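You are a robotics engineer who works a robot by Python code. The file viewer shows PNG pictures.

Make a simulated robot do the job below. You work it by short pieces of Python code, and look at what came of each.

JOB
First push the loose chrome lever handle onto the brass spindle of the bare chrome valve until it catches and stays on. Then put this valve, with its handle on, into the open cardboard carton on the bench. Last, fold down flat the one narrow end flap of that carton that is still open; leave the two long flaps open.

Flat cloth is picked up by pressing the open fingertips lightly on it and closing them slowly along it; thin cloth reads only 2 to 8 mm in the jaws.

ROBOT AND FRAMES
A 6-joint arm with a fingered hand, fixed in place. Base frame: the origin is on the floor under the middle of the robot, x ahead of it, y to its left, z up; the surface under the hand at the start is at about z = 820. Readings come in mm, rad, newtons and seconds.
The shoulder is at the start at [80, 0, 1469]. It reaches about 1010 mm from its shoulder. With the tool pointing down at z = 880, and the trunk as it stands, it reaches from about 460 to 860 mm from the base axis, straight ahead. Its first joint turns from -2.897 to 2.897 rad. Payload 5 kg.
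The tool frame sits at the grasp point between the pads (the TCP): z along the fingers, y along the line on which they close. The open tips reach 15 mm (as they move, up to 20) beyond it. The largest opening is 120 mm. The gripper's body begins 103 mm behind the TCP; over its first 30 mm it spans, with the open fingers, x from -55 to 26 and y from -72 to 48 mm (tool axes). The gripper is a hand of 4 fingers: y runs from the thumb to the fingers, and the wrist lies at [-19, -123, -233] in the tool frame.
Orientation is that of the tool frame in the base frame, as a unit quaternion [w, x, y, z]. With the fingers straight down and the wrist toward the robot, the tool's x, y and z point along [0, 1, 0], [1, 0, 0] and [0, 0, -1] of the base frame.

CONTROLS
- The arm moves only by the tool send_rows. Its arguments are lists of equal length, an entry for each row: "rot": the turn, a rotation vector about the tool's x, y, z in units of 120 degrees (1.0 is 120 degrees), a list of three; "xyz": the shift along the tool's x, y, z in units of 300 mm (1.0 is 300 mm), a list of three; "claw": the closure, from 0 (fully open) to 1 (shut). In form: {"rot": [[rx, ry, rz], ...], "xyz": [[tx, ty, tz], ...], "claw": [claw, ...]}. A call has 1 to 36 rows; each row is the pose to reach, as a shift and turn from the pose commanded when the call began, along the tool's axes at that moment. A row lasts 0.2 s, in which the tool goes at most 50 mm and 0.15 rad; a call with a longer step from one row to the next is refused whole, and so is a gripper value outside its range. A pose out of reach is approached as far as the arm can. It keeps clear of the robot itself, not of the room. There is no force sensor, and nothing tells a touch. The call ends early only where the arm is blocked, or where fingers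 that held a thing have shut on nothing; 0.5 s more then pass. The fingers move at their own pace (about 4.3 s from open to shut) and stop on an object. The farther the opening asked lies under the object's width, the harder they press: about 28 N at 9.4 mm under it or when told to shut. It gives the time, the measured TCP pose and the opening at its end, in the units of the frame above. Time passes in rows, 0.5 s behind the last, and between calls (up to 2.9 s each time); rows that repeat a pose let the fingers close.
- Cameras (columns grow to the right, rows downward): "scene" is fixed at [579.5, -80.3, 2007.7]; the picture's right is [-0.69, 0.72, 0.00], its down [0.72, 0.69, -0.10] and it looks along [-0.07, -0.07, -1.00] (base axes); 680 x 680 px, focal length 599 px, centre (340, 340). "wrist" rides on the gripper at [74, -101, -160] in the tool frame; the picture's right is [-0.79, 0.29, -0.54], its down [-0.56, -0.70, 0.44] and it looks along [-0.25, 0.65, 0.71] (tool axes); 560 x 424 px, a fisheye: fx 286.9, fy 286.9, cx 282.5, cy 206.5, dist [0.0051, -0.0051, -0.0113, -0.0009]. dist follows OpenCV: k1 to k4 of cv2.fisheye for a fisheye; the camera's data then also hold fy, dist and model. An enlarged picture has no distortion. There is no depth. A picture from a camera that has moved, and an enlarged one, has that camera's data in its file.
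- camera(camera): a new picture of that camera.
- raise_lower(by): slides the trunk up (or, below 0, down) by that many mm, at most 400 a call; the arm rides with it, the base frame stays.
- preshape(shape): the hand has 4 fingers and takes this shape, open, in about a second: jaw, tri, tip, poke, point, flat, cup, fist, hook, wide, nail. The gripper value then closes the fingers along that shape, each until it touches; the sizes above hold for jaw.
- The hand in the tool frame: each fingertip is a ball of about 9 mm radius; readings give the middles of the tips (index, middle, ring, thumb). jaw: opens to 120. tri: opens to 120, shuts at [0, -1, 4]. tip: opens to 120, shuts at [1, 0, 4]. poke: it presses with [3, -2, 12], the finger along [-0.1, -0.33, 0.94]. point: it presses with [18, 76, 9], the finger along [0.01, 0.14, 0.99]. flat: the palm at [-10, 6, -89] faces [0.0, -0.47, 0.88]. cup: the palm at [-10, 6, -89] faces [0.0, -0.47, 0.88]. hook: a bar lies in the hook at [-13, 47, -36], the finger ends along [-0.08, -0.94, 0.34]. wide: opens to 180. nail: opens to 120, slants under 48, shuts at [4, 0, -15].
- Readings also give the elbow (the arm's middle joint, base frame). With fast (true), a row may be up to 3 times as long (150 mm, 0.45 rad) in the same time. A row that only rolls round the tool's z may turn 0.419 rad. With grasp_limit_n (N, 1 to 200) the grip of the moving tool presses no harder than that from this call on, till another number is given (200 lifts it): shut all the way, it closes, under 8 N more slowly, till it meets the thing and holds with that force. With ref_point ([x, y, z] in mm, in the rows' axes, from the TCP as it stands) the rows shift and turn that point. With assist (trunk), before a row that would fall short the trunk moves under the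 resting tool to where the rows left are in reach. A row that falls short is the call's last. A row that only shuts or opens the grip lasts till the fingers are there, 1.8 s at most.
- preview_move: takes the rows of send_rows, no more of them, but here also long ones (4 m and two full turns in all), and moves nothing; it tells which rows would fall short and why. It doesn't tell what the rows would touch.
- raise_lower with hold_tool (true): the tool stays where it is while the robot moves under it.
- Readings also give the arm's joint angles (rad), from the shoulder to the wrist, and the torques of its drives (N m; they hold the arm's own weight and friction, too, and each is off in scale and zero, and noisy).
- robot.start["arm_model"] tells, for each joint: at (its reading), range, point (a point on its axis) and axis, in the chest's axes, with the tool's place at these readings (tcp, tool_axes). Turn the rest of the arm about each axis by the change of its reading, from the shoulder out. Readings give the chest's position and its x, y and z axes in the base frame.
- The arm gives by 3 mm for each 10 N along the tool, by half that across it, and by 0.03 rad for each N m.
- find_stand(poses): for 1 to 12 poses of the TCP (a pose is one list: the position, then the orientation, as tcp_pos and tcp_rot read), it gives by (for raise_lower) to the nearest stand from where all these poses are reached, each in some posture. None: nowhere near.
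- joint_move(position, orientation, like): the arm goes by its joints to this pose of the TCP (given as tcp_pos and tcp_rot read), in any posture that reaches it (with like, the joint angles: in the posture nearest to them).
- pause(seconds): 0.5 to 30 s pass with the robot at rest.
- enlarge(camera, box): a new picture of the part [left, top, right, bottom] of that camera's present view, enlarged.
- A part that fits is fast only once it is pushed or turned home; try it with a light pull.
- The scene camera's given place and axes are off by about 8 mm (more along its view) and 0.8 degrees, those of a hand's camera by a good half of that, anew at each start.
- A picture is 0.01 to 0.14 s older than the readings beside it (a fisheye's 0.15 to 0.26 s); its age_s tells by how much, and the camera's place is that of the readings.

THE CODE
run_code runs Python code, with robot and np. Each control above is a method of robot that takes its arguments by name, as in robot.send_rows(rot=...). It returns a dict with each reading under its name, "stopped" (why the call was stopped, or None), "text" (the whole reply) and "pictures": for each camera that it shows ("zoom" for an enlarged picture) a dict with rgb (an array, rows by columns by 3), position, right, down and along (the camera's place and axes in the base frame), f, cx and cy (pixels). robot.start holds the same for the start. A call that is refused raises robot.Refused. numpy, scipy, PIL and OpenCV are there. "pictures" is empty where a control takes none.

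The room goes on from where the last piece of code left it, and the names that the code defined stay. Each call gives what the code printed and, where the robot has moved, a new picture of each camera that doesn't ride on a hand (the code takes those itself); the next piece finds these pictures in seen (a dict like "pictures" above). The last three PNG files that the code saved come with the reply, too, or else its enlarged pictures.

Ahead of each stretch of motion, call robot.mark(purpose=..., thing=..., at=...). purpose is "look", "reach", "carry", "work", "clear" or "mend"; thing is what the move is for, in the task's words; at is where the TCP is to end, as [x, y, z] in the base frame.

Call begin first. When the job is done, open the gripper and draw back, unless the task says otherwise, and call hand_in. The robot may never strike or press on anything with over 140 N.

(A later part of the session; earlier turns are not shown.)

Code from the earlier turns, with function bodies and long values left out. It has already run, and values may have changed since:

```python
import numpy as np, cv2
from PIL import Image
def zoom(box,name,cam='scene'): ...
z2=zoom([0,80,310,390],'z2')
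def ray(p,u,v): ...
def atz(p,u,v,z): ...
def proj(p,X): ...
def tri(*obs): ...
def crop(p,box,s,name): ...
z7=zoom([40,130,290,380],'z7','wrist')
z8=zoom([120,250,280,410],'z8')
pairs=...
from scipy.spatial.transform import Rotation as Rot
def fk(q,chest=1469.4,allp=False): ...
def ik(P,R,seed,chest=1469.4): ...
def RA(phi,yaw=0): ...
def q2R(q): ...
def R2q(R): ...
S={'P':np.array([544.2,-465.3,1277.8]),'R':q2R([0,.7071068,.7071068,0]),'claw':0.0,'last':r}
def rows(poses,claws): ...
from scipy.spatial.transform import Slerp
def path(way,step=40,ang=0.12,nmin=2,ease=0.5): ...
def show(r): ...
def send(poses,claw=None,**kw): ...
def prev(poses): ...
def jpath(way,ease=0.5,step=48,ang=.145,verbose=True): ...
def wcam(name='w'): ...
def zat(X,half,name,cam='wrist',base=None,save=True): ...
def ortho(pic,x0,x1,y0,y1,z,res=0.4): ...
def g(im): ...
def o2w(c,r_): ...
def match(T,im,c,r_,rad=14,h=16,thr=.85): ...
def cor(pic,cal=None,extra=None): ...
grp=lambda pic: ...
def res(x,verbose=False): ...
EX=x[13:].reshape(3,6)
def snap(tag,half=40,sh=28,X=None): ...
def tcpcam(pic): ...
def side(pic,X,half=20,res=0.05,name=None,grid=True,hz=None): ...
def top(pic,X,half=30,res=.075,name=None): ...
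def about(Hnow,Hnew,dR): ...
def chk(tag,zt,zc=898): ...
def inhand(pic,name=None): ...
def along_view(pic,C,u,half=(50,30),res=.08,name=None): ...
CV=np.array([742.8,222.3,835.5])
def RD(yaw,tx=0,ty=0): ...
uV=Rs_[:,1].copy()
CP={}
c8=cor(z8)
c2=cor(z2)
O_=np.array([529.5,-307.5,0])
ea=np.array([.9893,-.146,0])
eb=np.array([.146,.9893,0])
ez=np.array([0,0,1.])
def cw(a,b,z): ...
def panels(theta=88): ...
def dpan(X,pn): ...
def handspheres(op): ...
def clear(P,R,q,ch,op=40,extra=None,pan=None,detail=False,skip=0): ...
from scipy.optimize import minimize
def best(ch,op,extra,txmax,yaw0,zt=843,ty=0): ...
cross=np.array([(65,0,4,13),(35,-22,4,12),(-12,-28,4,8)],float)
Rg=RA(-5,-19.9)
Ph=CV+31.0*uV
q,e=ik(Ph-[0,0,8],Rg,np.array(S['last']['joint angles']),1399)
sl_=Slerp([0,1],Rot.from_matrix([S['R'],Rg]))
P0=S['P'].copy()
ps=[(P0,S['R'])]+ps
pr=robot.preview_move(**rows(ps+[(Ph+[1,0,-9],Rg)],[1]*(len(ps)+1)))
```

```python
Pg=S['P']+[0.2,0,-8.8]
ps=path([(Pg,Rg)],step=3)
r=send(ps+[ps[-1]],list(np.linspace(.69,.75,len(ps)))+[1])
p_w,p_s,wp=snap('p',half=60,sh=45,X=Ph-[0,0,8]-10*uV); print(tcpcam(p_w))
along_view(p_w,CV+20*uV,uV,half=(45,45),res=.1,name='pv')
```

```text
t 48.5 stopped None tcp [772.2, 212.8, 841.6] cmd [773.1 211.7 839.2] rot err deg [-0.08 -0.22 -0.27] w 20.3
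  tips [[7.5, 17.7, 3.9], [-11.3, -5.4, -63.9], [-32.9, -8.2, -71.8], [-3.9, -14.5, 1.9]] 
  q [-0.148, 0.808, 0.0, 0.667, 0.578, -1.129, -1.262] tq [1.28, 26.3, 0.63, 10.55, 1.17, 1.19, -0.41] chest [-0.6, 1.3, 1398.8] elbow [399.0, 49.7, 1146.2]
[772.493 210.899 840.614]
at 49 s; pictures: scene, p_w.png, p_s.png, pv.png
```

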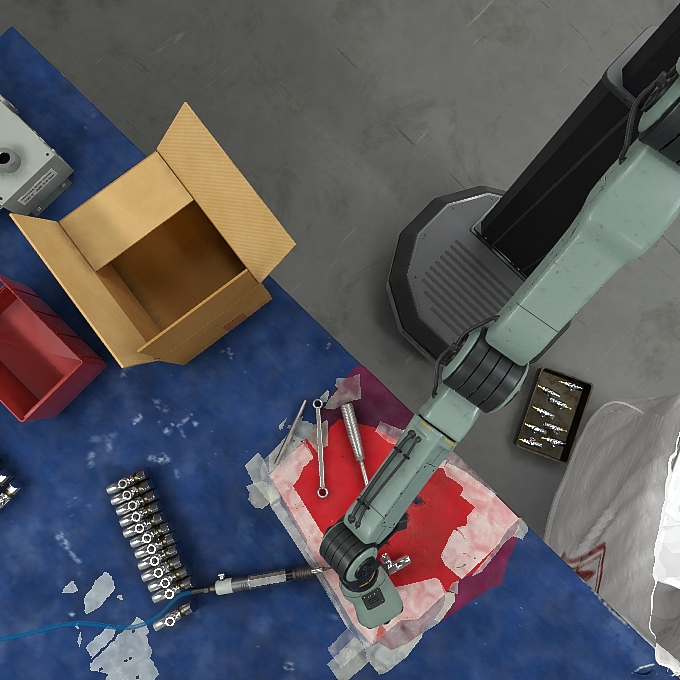

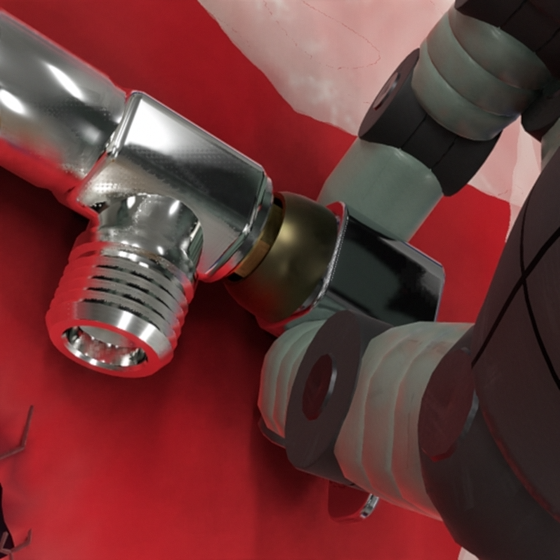

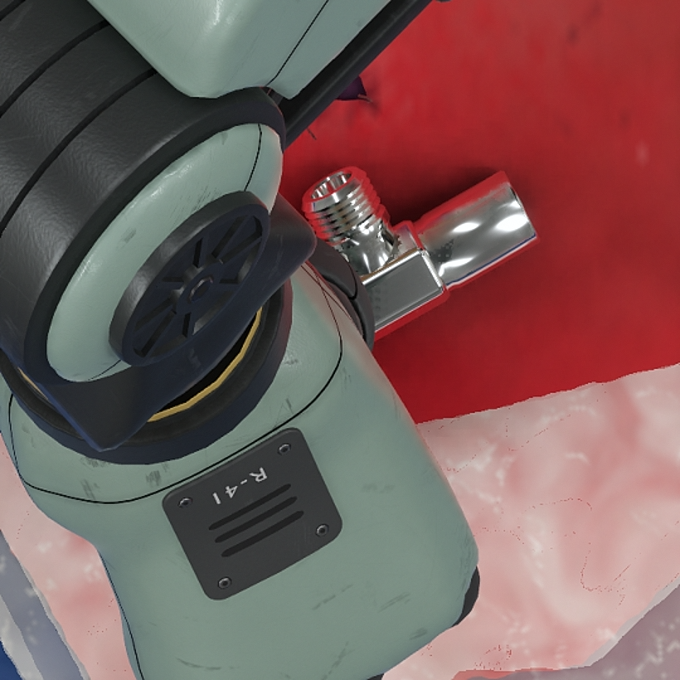

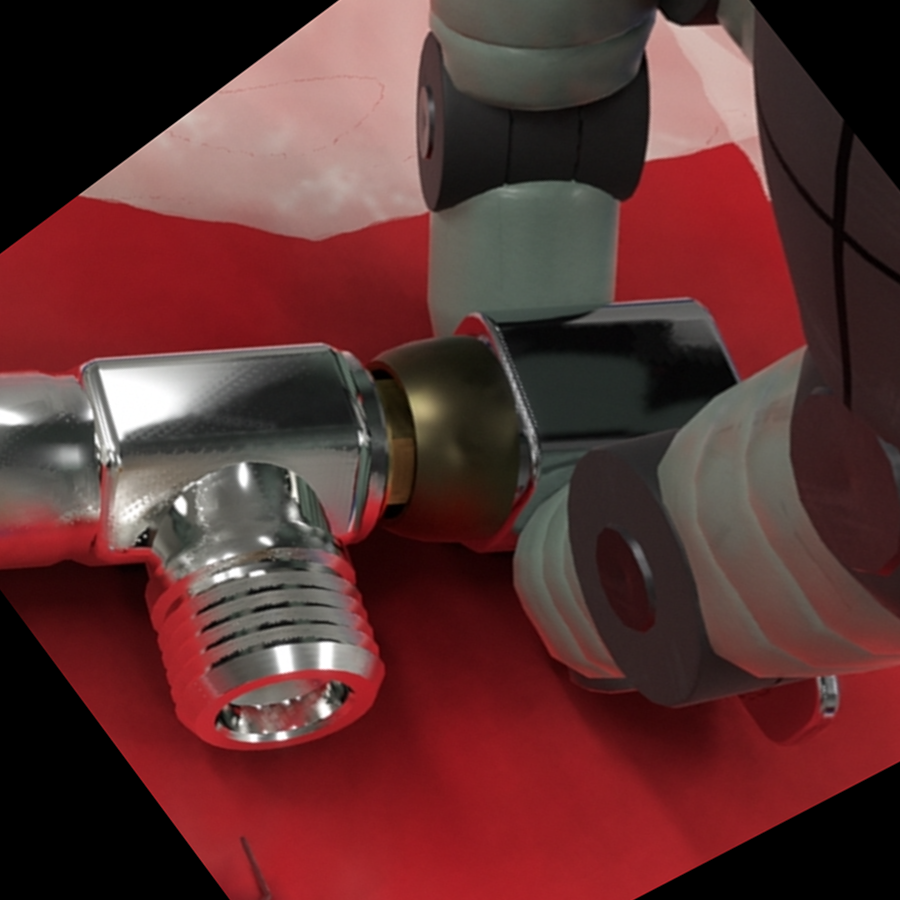

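```python
q_w,q_s,wq=snap('q',half=60,sh=45,X=Ph-[0,0,8]-10*uV)
along_view(q_w,CV+20*uV,uV,half=(45,45),res=.1,name='qv')
pr=robot.preview_move(**rows([(S['P'],S['R'])],[1])); print(pr['text'])
```

```text
every row is in reach
fingertips at the last pose, as now bent (base frame): [[777.0, 228.0, 835.0], [776.0, 207.0, 909.0], [795.0, 197.0, 919.0], [766.0, 197.0, 837.0]]
at 49 s; pictures: scene, q_w.png, q_s.png, qv.png
```

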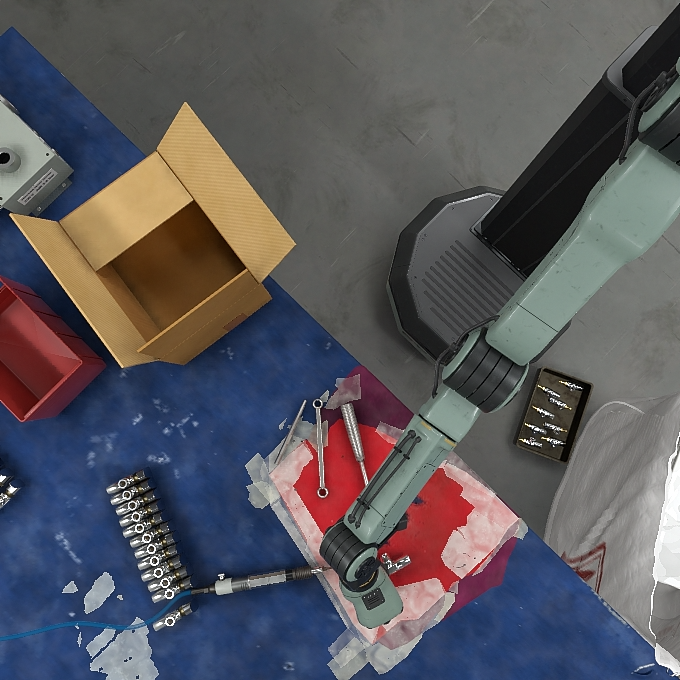

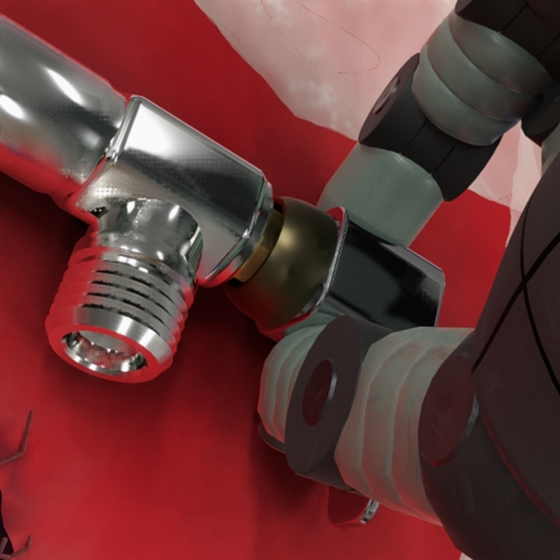

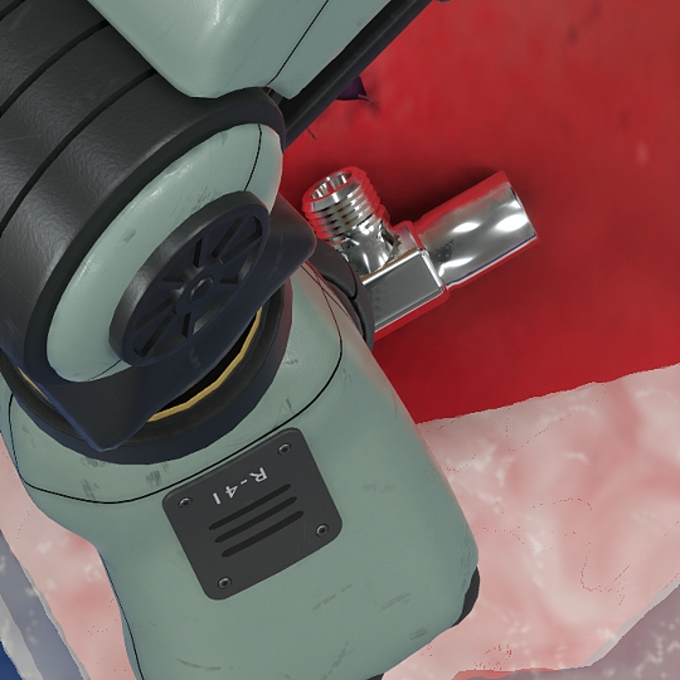

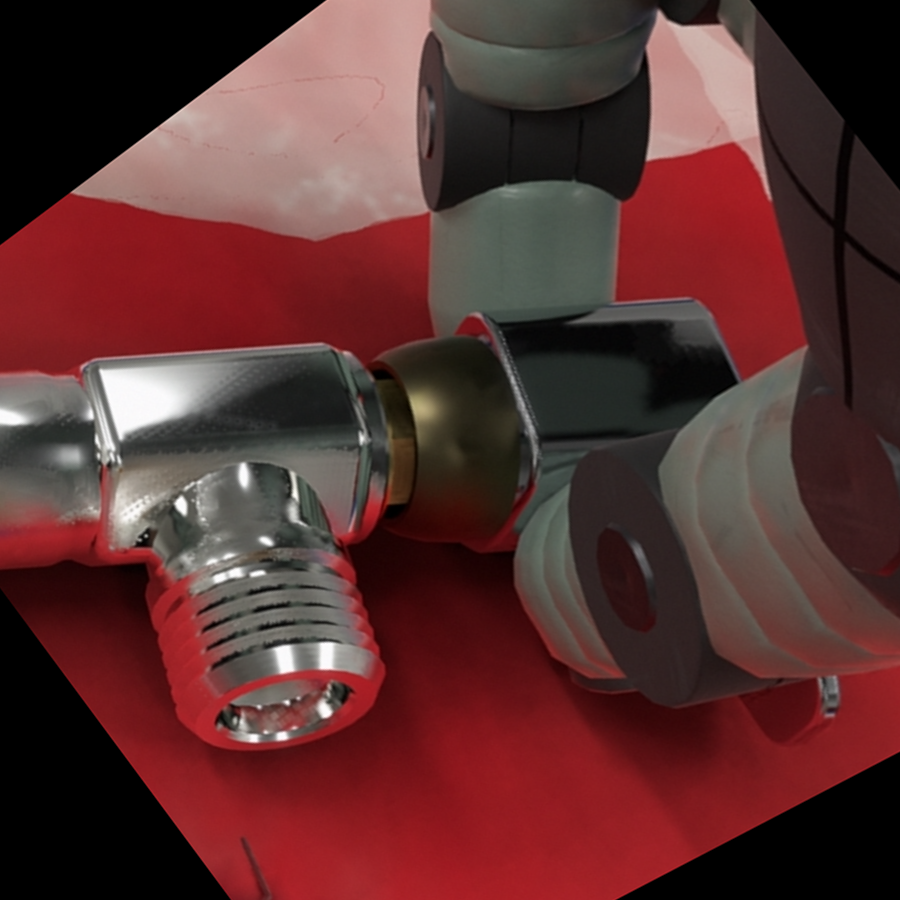

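```python
P0=S['P'].copy(); Rt=RA(-60,-19.9)
ps=path([(P0+[0,0,22]-2*uV,RA(-13,-19.9)),(P0+[0,0,85]-30*uV,Rt)],step=18,ang=.12)
pr=robot.preview_move(**rows(ps,[1]*len(ps))); print(len(ps),pr['text'])
if 'every row is in reach' in pr['text']:
    robot.mark(purpose='work',thing='handle on the valve, light pull by lifting',at=ps[-1][0].round(1).tolist())
    r=send(ps)
    Pn=np.array(r['tcp_pos'])
    r_w,r_s,wr=snap('r',half=85,sh=45,X=Pn+Rt@[28,0,4])
    def ih(pic):
        o=dict(pic); o.update({k:q_w[k] for k in ('position','right','down','along')}); return o
    r_z=zat(Pn+Rt@[10,0,0],60,'rz',base=wr,save=False); along_view(ih(r_z),CV+20*uV,uV,half=(45,45),res=.1,name='rv')
```

```text
10 every row is in reach
fingertips at the last pose, as now bent (base frame): [[752.0, 237.0, 921.0], [692.0, 237.0, 968.0], [695.0, 233.0, 991.0], [740.0, 206.0, 922.0]]
t 51.6 stopped None tcp [743.1, 221.6, 924.3] cmd [744.9 222.  924.2] rot err deg [-0.02 -0.21 -0.17] w 19.2
  tips [[2.3, 17.9, 2.9], [-11.1, -3.1, -69.2], [-33.3, -4.0, -78.0], [2.2, -16.5, 2.1]] 
  q [-0.374, 0.237, 0.0, 1.576, -0.012, -0.651, -1.227] tq [0.83, 20.28, 0.4, 13.02, 0.49, 3.03, -0.24] chest [-0.2, 1.3, 1398.8] elbow [204.3, 48.4, 1011.8]
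at 52 s; pictures: scene, r_w.png, r_s.png, rv.png
```

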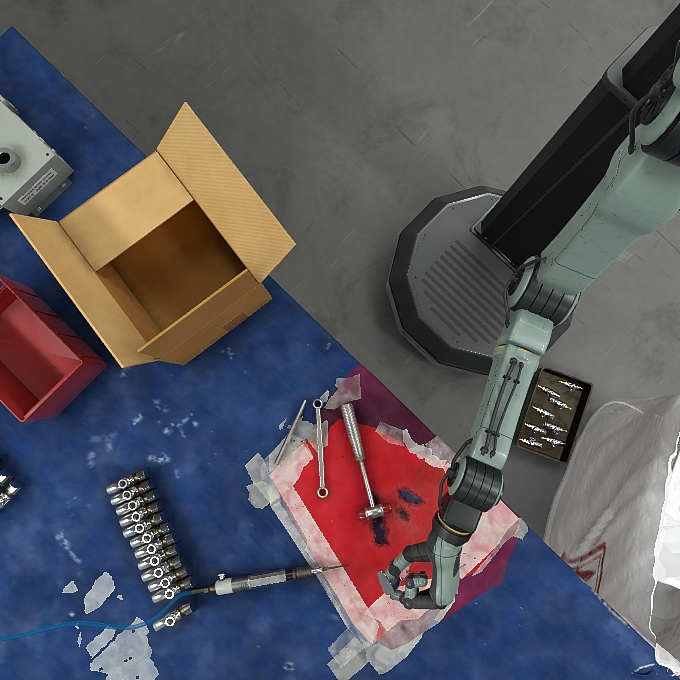

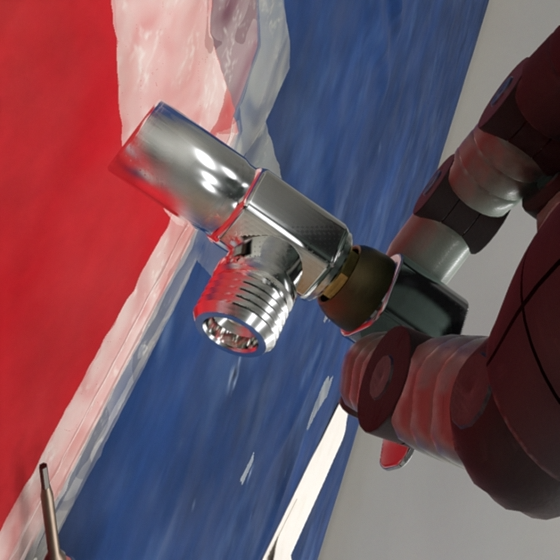

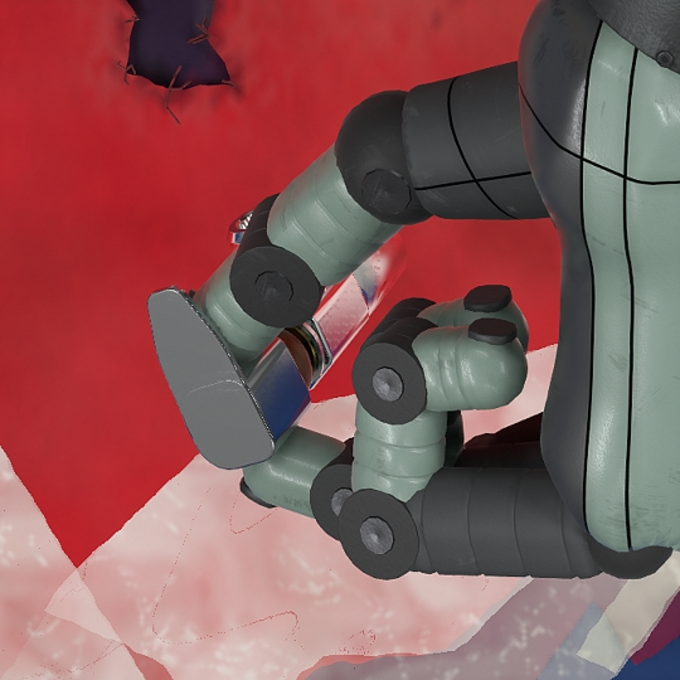

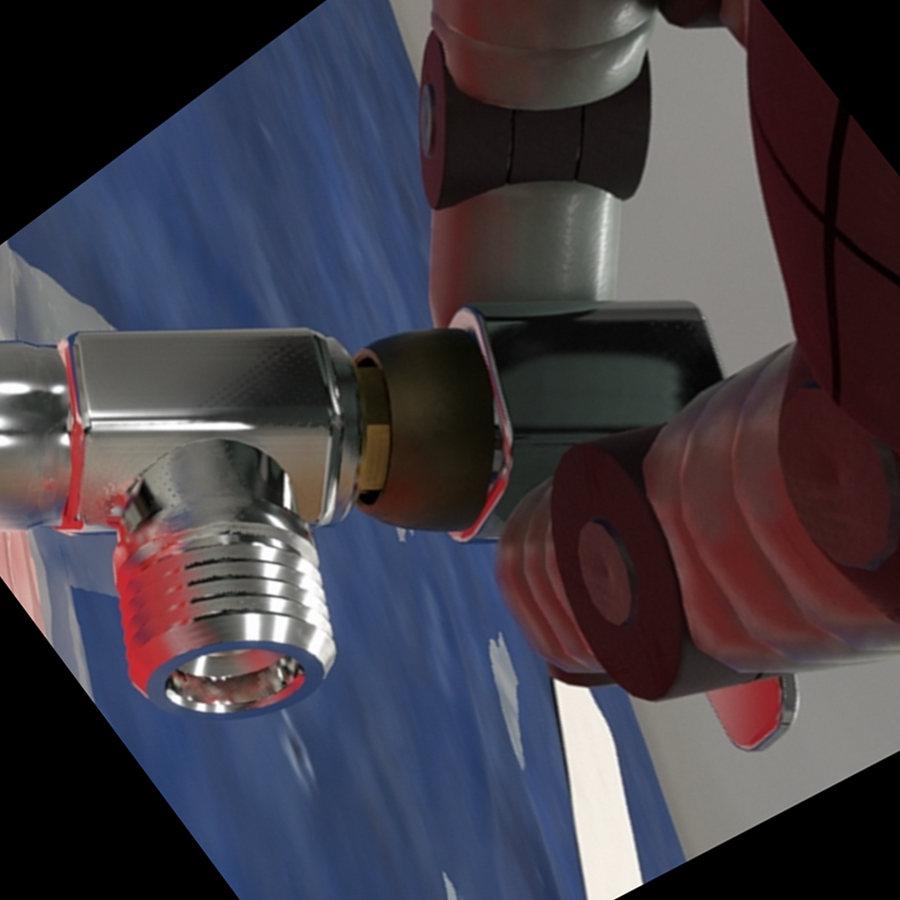

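```python
def audit(ps,op=30,extra=None,pan=None,every=1,skip=0):
    ch=S['last']['chest position'][2]; q=np.array(S['last']['joint angles'])
    for i,(P,R) in enumerate(ps):
        q,e=ik(P,R,q,ch); d=clear(P,R,q,ch,op,extra,pan[i] if isinstance(pan,list) else pan,detail=True,skip=skip); k=min(d,key=lambda k:d[k][0])
        if i%every==0 or i==len(ps)-1: print(i,P.round(),q.round(2),round(e,3),k,d[k])
vx=np.array([(68,0,10,13),(35,-22,6,12),(-12,-28,4,8),(50,0,50,13)],float)
way=[([735,10,1125],Slerp([0,1],Rot.from_matrix([S['R'],RD(30,-5)]))(.55).as_matrix()),([690,-260,1205],RD(30,-5)),([628,-425,1160],RD(21,5)),([608,-434,1030],RD(21,18)),([600,-433,905],RD(21,25))]
ps=path(way,step=45,ang=.14,ease=.25); print(len(ps)); audit(ps,extra=vx); prev(ps)
```

```text
31
0 [745. 207. 946.] [-0.34  0.25  0.    1.64  0.03 -0.76 -1.22] 0.0 nearflap (348, 32)
1 [745. 190. 967.] [-0.31  0.26  0.    1.71  0.06 -0.85 -1.2 ] 0.0 nearflap (342, 32)
2 [744. 173. 989.] [-0.27  0.28  0.    1.77  0.09 -0.95 -1.17] 0.0 nearflap (332, 26)
3 [ 743.  155. 1010.] [-0.23  0.31  0.    1.82  0.11 -1.06 -1.14] 0.0 nearflap (320, 26)
4 [ 743.  136. 1031.] [-0.19  0.34  0.    1.86  0.15 -1.16 -1.11] 0.0 nearflap (308, 26)
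5 [ 742.  114. 1052.] [-0.14  0.37  0.    1.89  0.18 -1.26 -1.07] 0.0 nearflap (293, 26)
6 [ 740.   91. 1072.] [-0.09  0.42  0.    1.92  0.22 -1.36 -1.03] 0.0 nearflap (278, 26)
7 [ 739.   66. 1091.] [-0.03  0.46  0.    1.93  0.26 -1.45 -0.99] 0.0 nearflap (261, 26)
8 [ 737.   39. 1109.] [ 0.03  0.51  0.    1.93  0.3  -1.54 -0.94] 0.0 nearflap (242, 25)
9 [ 735.   10. 1125.] [ 0.09  0.56  0.    1.92  0.35 -1.63 -0.89] 0.0 nearflap (221, 25)
10 [ 732.  -21. 1140.] [ 0.16  0.61  0.    1.9   0.41 -1.7  -0.85] 0.0 nearflap (198, 25)
11 [ 728.  -56. 1155.] [ 0.23  0.67  0.    1.87  0.46 -1.76 -0.81] 0.0 nearflap (174, 24)
12 [ 723.  -94. 1170.] [ 0.31  0.72  0.    1.82  0.52 -1.82 -0.78] 0.0 nearflap (149, 24)
13 [ 716. -133. 1183.] [ 0.39  0.78  0.    1.76  0.58 -1.87 -0.74] 0.0 nearflap (126, 24)
14 [ 709. -174. 1194.] [ 0.46  0.84  0.    1.69  0.63 -1.91 -0.72] 0.0 nearflap (109, 24)
15 [ 701. -214. 1202.] [ 0.54  0.89  0.    1.6   0.68 -1.94 -0.7 ] 0.0 nearflap (99, 24)
16 [ 692. -253. 1205.] [ 0.6   0.94  0.    1.49  0.71 -1.96 -0.7 ] 0.0 nearflap (97, 24)
17 [ 681. -294. 1203.] [ 0.65  0.98  0.    1.42  0.69 -1.97 -0.73] 0.0 endflap (82, 23)
18 [ 666. -339. 1196.] [ 0.71  1.01  0.    1.34  0.66 -1.96 -0.79] 0.0 endflap (41, 23)
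19 [ 651. -381. 1186.] [ 0.76  1.04  0.    1.25  0.63 -1.95 -0.85] 0.0 endflap (19, 23)
20 [ 637. -412. 1173.] [ 0.8   1.05  0.    1.19  0.59 -1.94 -0.89] 0.0 endflap (30, 23)
21 [ 628. -425. 1160.] [ 0.81  1.04  0.    1.18  0.55 -1.93 -0.9 ] 0.0 endflap (41, 23)
22 [ 621. -429. 1136.] [ 0.8   1.03  0.    1.16  0.49 -1.93 -0.93] 0.0 endflap (34, 20)
23 [ 616. -432. 1103.] [ 0.79  1.    0.    1.13  0.43 -1.9  -0.97] 0.0 endflap (32, 20)
24 [ 612. -433. 1067.] [ 0.78  0.97  0.    1.09  0.37 -1.87 -1.  ] 0.0 endflap (36, 20)
25 [ 608. -434. 1034.] [ 0.76  0.95  0.    1.04  0.32 -1.82 -1.02] 0.0 endflap (38, 20)
26 [ 606. -434. 1007.] [ 0.75  0.93  0.    1.    0.28 -1.78 -1.04] 0.0 nearwall (40, 23)
27 [ 604. -434.  980.] [ 0.75  0.91  0.    0.95  0.26 -1.73 -1.06] 0.0 farflap (35, 8)
28 [ 602. -434.  955.] [ 0.74  0.91  0.    0.89  0.23 -1.68 -1.07] 0.0 farflap (28, 8)
29 [ 601. -433.  930.] [ 0.73  0.91  0.    0.82  0.21 -1.62 -1.08] 0.0 farwall (21, 8)
30 [ 600. -433.  905.] [ 0.72  0.91  0.    0.73  0.19 -1.55 -1.09] 0.0 farwall (20, 8)
31 every row is in reach
fingertips at the last pose, as now bent (base frame): [[611.0, -426.0, 894.0], [627.0, -434.0, 969.0], [637.0, -453.0, 978.0], [583.0, -437.0, 910.0]]
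at 52 s; pictures: scene
```

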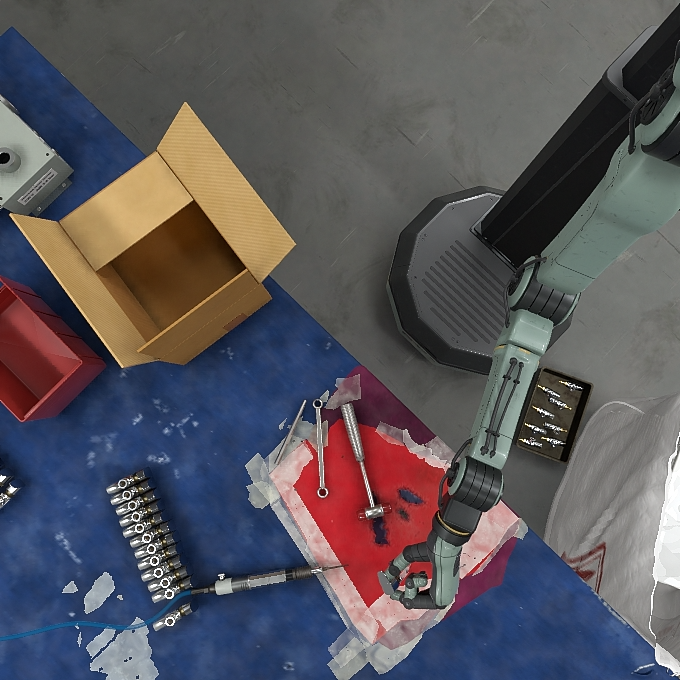

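```python
way[-1]=([601,-433,920],RD(21,24)); way[2]=([628,-425,1168],RD(21,4))
ps=path(way,step=45,ang=.14,ease=.35); print(len(ps))
pr=robot.preview_move(**rows(ps,[1]*len(ps))); print(pr['text'])
if 'every row is in reach' in pr['text']:
    robot.mark(purpose='carry',thing='valve with its handle on, into the carton',at=[600,-433,850])
    r=send(ps)
    Pn=np.array(r['tcp_pos']);Rn=S['R']
    s_w,s_s,ws=snap('s',half=85,sh=120,X=Pn+Rn@[28,0,4])
    Image.fromarray(ws['rgb']).resize((1120,848),Image.BICUBIC).save('w.png')
```

```text
33
every row is in reach
fingertips at the last pose, as now bent (base frame): [[612.0, -426.0, 909.0], [627.0, -434.0, 985.0], [637.0, -454.0, 993.0], [584.0, -437.0, 925.0]]
t 58.7 stopped None tcp [599.3, -433.2, 920.8] cmd [ 601. -433.  920.] rot err deg [-0.25 -0.15 -0.37] w 19.8
  tips [[6.1, 18.3, 5.8], [-11.1, -3.1, -69.2], [-33.3, -4.0, -78.0], [5.5, -15.0, 2.4]] 
  q [0.73, 0.894, 0.0, 0.819, 0.197, -1.602, -1.073] tq [1.57, 30.45, 0.11, 11.49, 1.04, 0.89, -0.45] chest [-0.7, -0.2, 1398.6] elbow [335.8, -228.3, 1173.5]
at 59 s; pictures: scene, s_w.png, s_s.png, w.png
```

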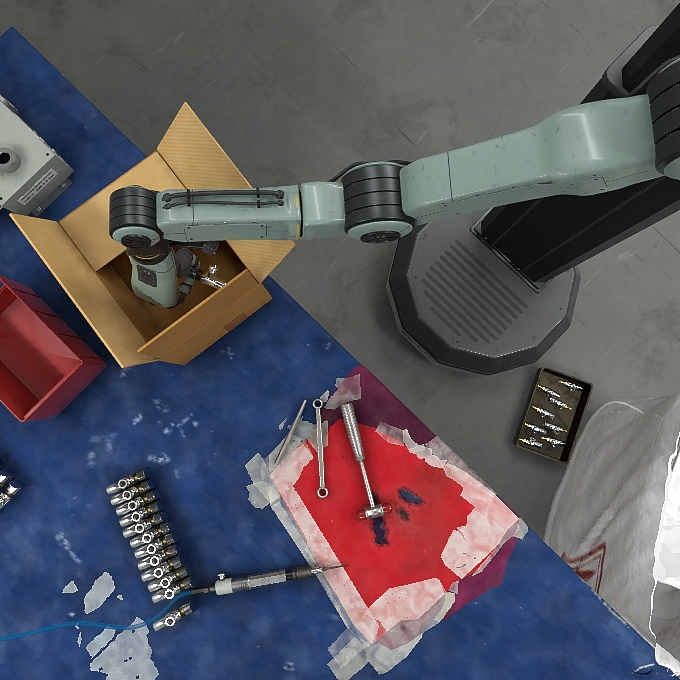

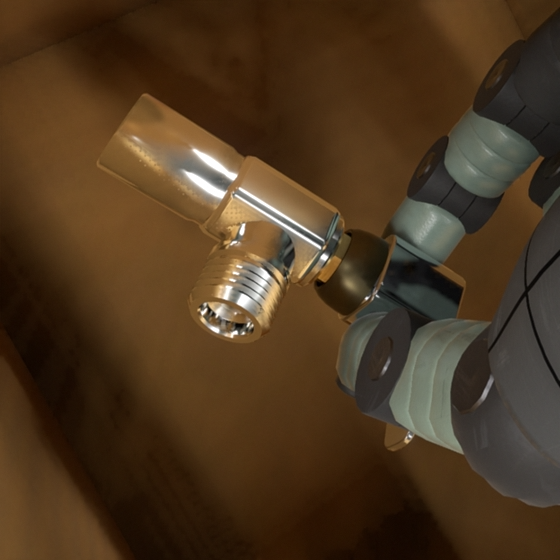

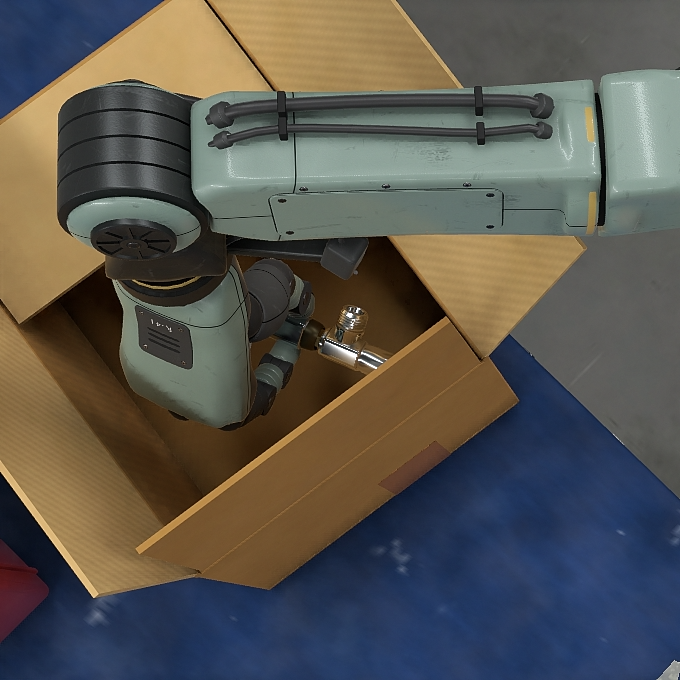

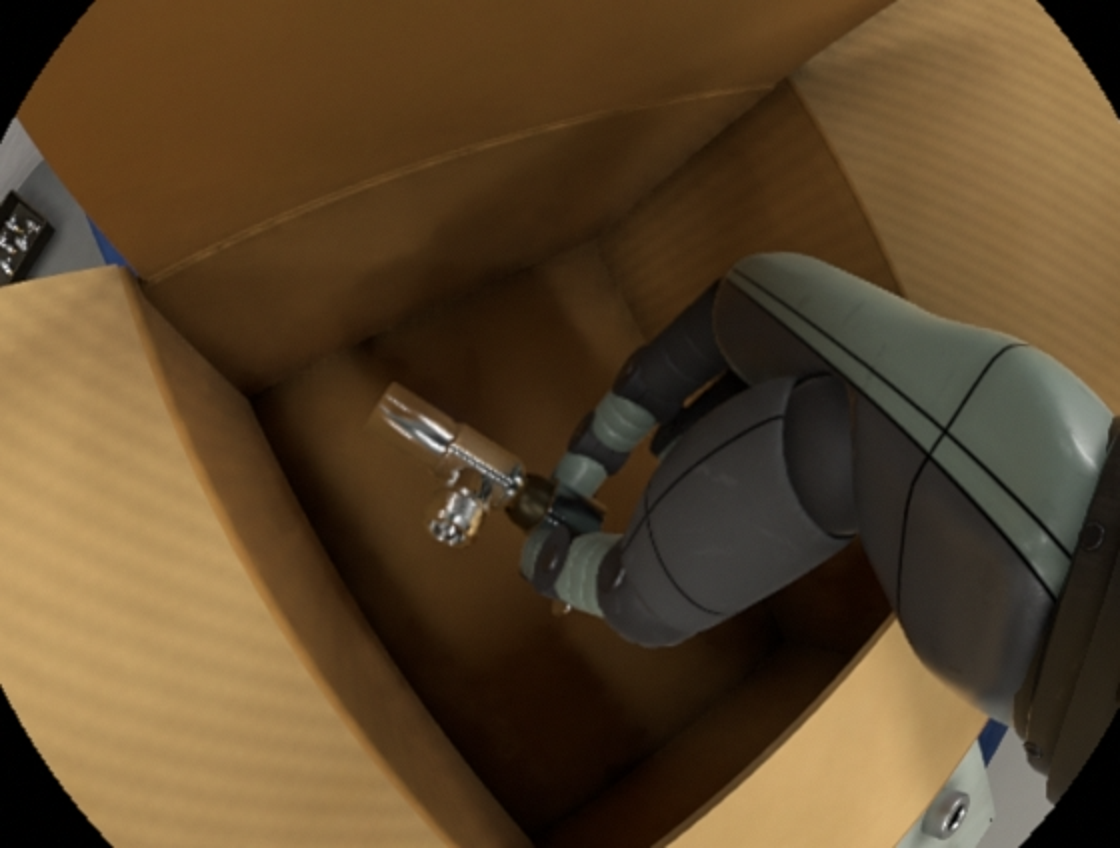

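```python
cws=cor(ws)
for uv,ab in (((125,197.5),(3,-3)),((300,121),(210,-3))):
    o,d=ray(cws,*uv); C=cw(*ab,0); t=(C-o)[:2]@d[:2]/(d[:2]@d[:2]); print(o+t*d,C)
print('outlet',tri((cor(s_s),352,312),(cor(s_w),225,320)))
print('hinge near',tri((cor(z8),592,147),(cws,70,140)),'closed edge',atz(cws,400,365,993),cw(60,-190,993))
ps=path([([600.5,-433,852],RD(21,24))],step=14,ease=.7); audit(ps,extra=vx[:3]); prev(ps)
```

```text
[ 533.128 -310.646  826.57 ] [ 532.03  -310.906    0.   ]
[ 737.404 -345.925  832.548] [ 736.815 -341.128    0.   ]
outlet (array([ 562.998, -402.535,  936.025]), [0.8, 0.8])
hinge near (array([ 531.575, -307.973,  989.26 ]), [1.4, 1.4]) closed edge [ 596.726 -507.339  993.   ] [ 561.118 -504.227  993.   ]
0 [ 601. -433.  914.] [ 0.73  0.91  0.    0.77  0.2  -1.57 -1.08] 0.0 farwall (20, 8)
1 [ 601. -433.  897.] [ 0.73  0.91  0.    0.72  0.2  -1.53 -1.1 ] 0.0 farwall (20, 8)
2 [ 601. -433.  875.] [ 0.73  0.92  0.    0.63  0.2  -1.45 -1.11] 0.0 farwall (21, 8)
3 [ 601. -433.  858.] [ 0.73  0.94  0.    0.55  0.21 -1.39 -1.12] 0.0 nearflap (20, 26)
4 [ 600. -433.  852.] [ 0.73  0.95  0.    0.51  0.21 -1.36 -1.13] 0.0 nearflap (19, 26)
5 every row is in reach
fingertips at the last pose, as now bent (base frame): [[610.0, -422.0, 840.0], [626.0, -434.0, 917.0], [637.0, -454.0, 925.0], [583.0, -434.0, 857.0]]
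at 59 s; pictures: scene
```

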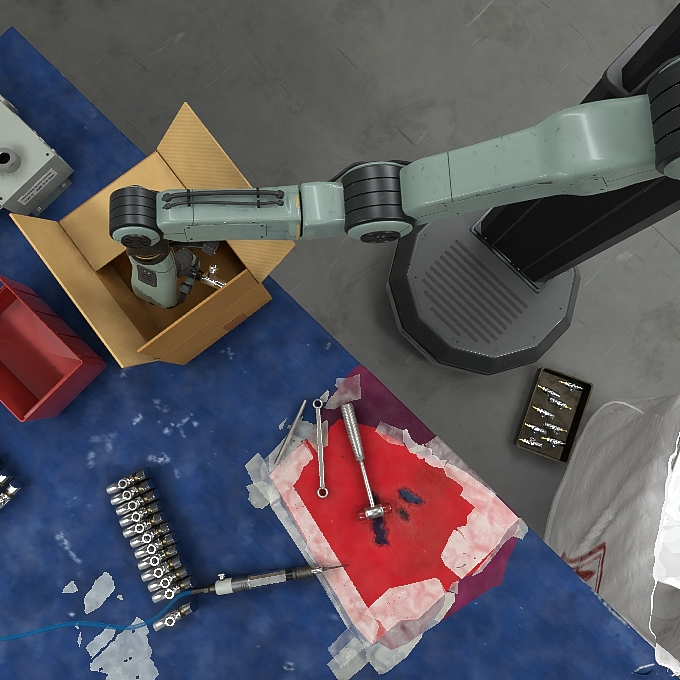

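```python
Rf=Rot.from_rotvec(np.radians(4.5)*np.cross(ez,RD(21,24)[:,0])).as_matrix()@RD(21,23); print(Rf[:,0])
Pf=np.array([600.5,-433,851])-13*RD(21,24)[:,0]
ps=path([(Pf,Rf)],step=12,ease=.8); audit(ps,extra=vx[:3])
q,e=ik(Pf,Rf,np.array(S['last']['joint angles']),1398.6); d=clear(Pf,Rf,q,1398.6,30,vx[:3],detail=True); print(d)
if min(v[0] for v in d.values())>10:
    robot.mark(purpose='carry',thing='valve with its handle on, onto the carton floor',at=Pf.round(1).tolist())
    r=send(ps)
    Pn=np.array(r['tcp_pos']);Rn=S['R']
    t_w,t_s,wt=snap('t',half=85,sh=120,X=Pn+Rn@[28,0,4])
    Image.fromarray(wt['rgb']).resize((1120,848),Image.BICUBIC).save('w.png')
```

```text
[-0.357  0.931 -0.078]
0 [ 601. -434.  916.] [ 0.73  0.9   0.    0.78  0.2  -1.58 -1.08] 0.0 farwall (20, 8)
1 [ 602. -436.  905.] [ 0.73  0.9   0.    0.76  0.2  -1.54 -1.09] 0.0 farwall (20, 8)
2 [ 603. -439.  886.] [ 0.73  0.89  0.    0.73  0.19 -1.47 -1.11] 0.0 farwall (19, 8)
3 [ 604. -442.  866.] [ 0.73  0.89  0.    0.68  0.19 -1.4  -1.12] 0.0 nearflap (13, 26)
4 [ 605. -444.  855.] [ 0.73  0.89  0.    0.64  0.19 -1.35 -1.13] 0.0 nearflap (8, 26)
5 [ 605. -445.  851.] [ 0.73  0.89  0.    0.63  0.19 -1.34 -1.13] 0.0 nearflap (7, 26)
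{'nearwall': (19, 16), 'farwall': (18, 8), 'endwall': (46, 16), 'closed': (19, 13), 'nearflap': (7, 26), 'farflap': (46, 12), 'endflap': (20, 27)}
at 59 s; pictures: none, as the robot has not moved
```

```python
Rf=Rot.from_rotvec(np.radians(3)*np.cross(ez,RD(21,24)[:,0])).as_matrix()@RD(21,25.5)
Pf=np.array([599,-433.5,851.5])-8*RD(21,24)[:,0]
ps=path([(Pf,Rf)],step=12,ease=.8)
q,e=ik(Pf,Rf,np.array(S['last']['joint angles']),1398.6); d=clear(Pf,Rf,q,1398.6,30,vx[:3],detail=True); print(d,q,e)
if min(v[0] for v in d.values())>10 and e<1e-3:
    robot.mark(purpose='carry',thing='valve with its handle on, onto the carton floor',at=Pf.round(1).tolist())
    r=send(ps)
    Pn=np.array(r['tcp_pos']);Rn=S['R']
    t_w,t_s,wt=snap('t',half=85,sh=120,X=Pn+Rn@[28,0,4])
    Image.fromarray(wt['rgb']).resize((1120,848),Image.BICUBIC).save('w.png')
```

```text
{'nearwall': (25, 16), 'farwall': (18, 8), 'endwall': (46, 16), 'closed': (22, 13), 'nearflap': (15, 26), 'farflap': (45, 12), 'endflap': (15, 27)} [ 0.719  0.925  0.     0.556  0.157 -1.343 -1.116] 3.66498466203565e-15
t 60.2 stopped None tcp [599.5, -441.5, 851.9] cmd [ 601.9 -441.   851.5] rot err deg [-0.   -0.09  0.16] w 19.8
  tips [[6.1, 18.3, 5.8], [-11.1, -3.1, -69.2], [-33.3, -4.0, -78.0], [5.5, -15.0, 2.4]] 
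  q [0.723, 0.911, 0.0, 0.583, 0.161, -1.356, -1.119] tq [1.65, 31.17, 0.61, 11.21, 1.02, 0.75, -0.44] chest [-0.9, -0.0, 1398.6] elbow [338.0, -228.8, 1179.9]
at 60 s; pictures: scene, t_w.png, t_s.png, w.png
```

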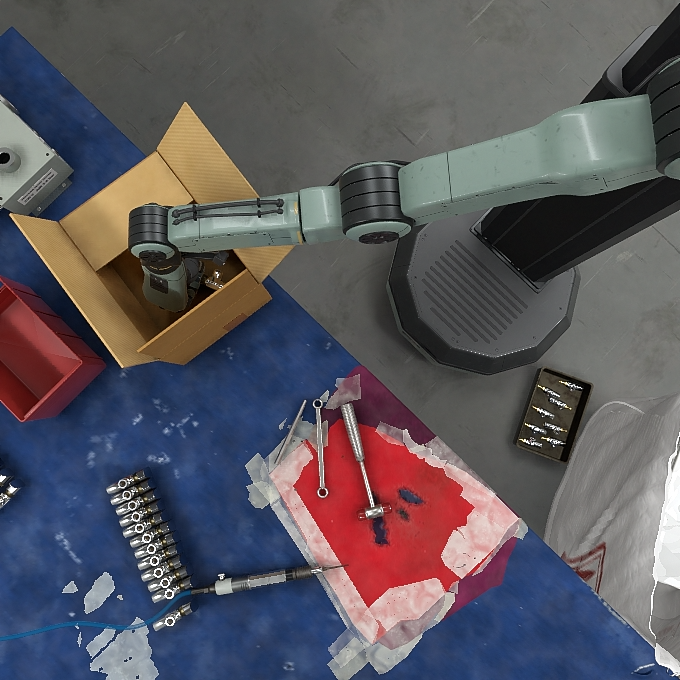

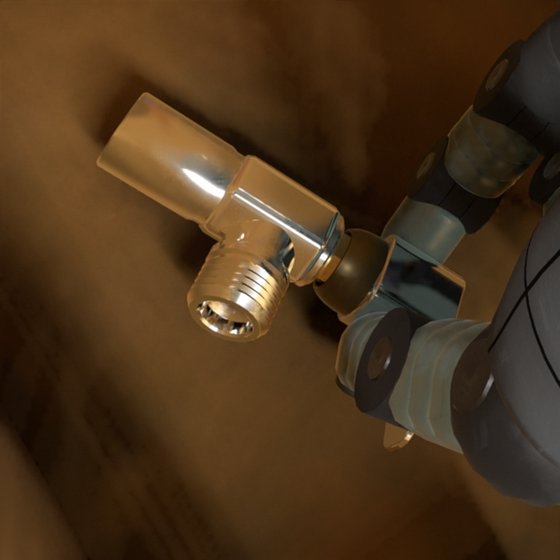

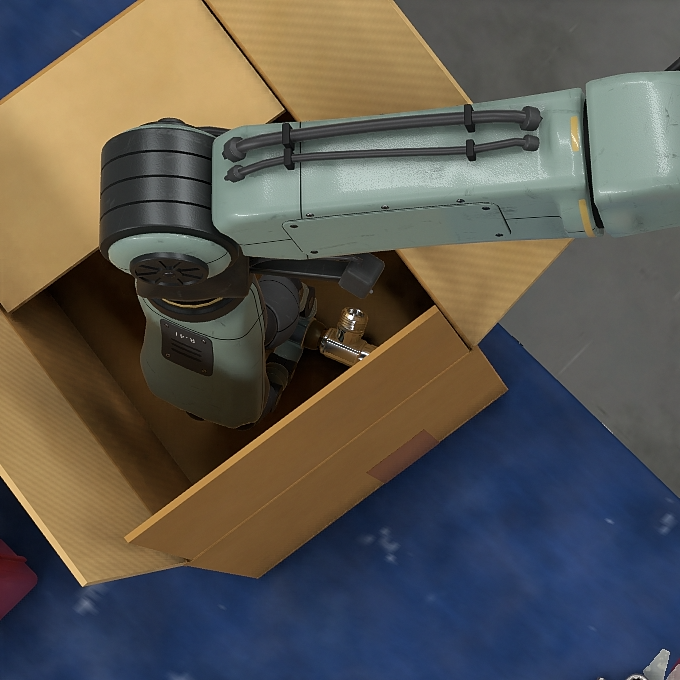

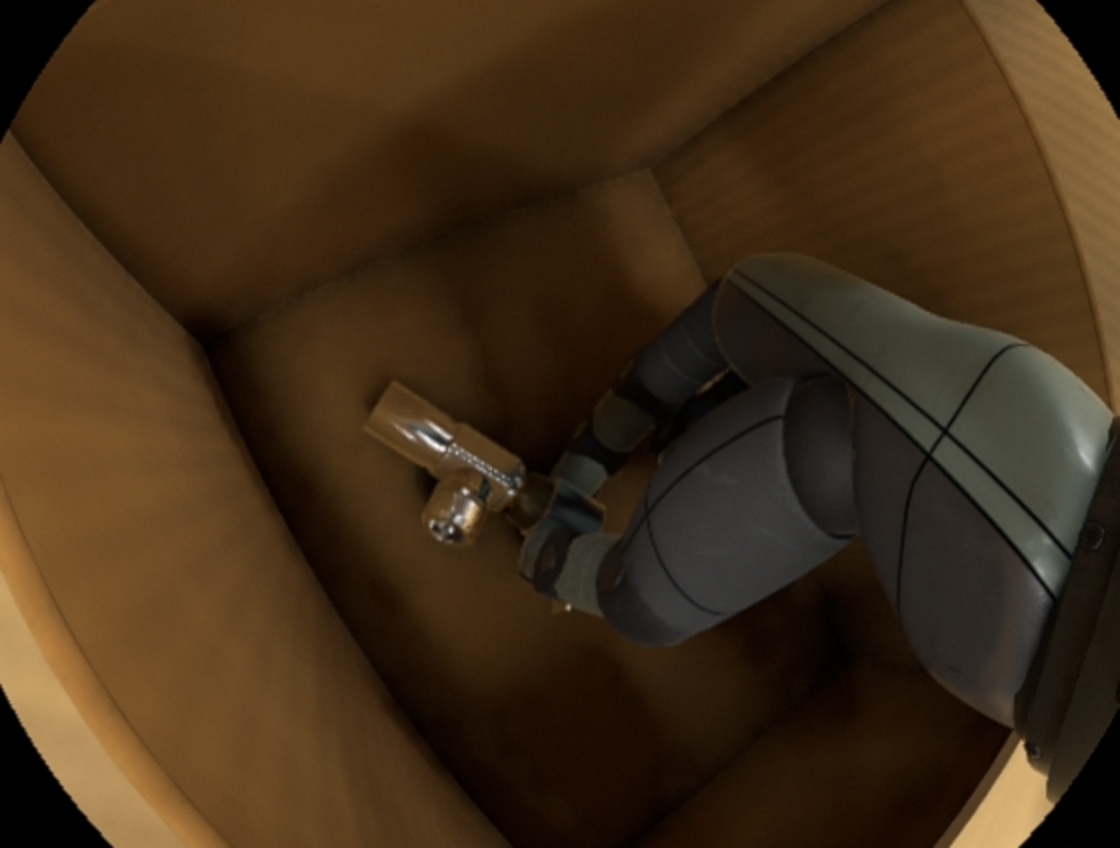

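```python
cwt=cor(wt)
for uv,ab in (((101.5,172.5),(3,-3)),((325.5,84),(210,-3))):
    o,d=ray(cwt,*uv); C=cw(*ab,0); t=(C-o)[:2]@d[:2]/(d[:2]@d[:2]); print(o+t*d,C)
for z in (822,826,830): print(z,np.linalg.norm(atz(cwt,101.5,172.5,z)-atz(cwt,325.5,84,z)),np.linalg.norm(atz(cws,125,197.5,z)-atz(cws,300,121,z)))
print(np.linalg.norm(atz(cws,72,141,991)-atz(cws,393,41,991)))
print(S['P']+S['R']@[3,18,4.5])
```

```text
[ 531.65  -311.01   828.135] [ 532.03  -310.906    0.   ]
[ 736.984 -342.384  830.087] [ 736.815 -341.128    0.   ]
822 215.61388577239558 214.67521321745144
826 211.59664814213258 211.6899524565138
830 207.57941051186992 208.7046916955763
211.56241609641185
[ 614.374 -433.621  839.548]
at 60 s; pictures: none, as the robot has not moved
```

```python
robot.mark(purpose='clear',thing='valve with its handle on',at=S['P'].round(1).tolist())
P0=S['P'].copy()
r=send([(P0+[0,0,-1.5],S['R']),(P0+[0,0,-1.2],S['R']),(P0+[0,0,-.3],S['R']),(P0+[0,0,1.5],S['R'])],[.9,.82,.77,.72])
u_w,u_s,wu=snap('u',half=85,sh=57,X=P0+S['R']@[28,0,4])
```

```text
t 61.9 stopped None tcp [600.4, -440.3, 852.8] cmd [ 601.9 -441.   853. ] rot err deg [ 0.12 -0.31  0.16] w 31.5
  tips [[1.5, 25.9, 4.9], [-11.5, -4.2, -60.6], [-33.2, -6.8, -71.5], [0.5, -26.0, 3.3]] 
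  q [0.723, 0.906, 0.0, 0.597, 0.161, -1.365, -1.117] tq [1.13, 30.21, 0.56, 11.19, 0.9, 0.86, -0.38] chest [-1.0, -0.0, 1398.6] elbow [337.5, -228.8, 1178.4]
at 62 s; pictures: scene, u_w.png, u_s.png
```

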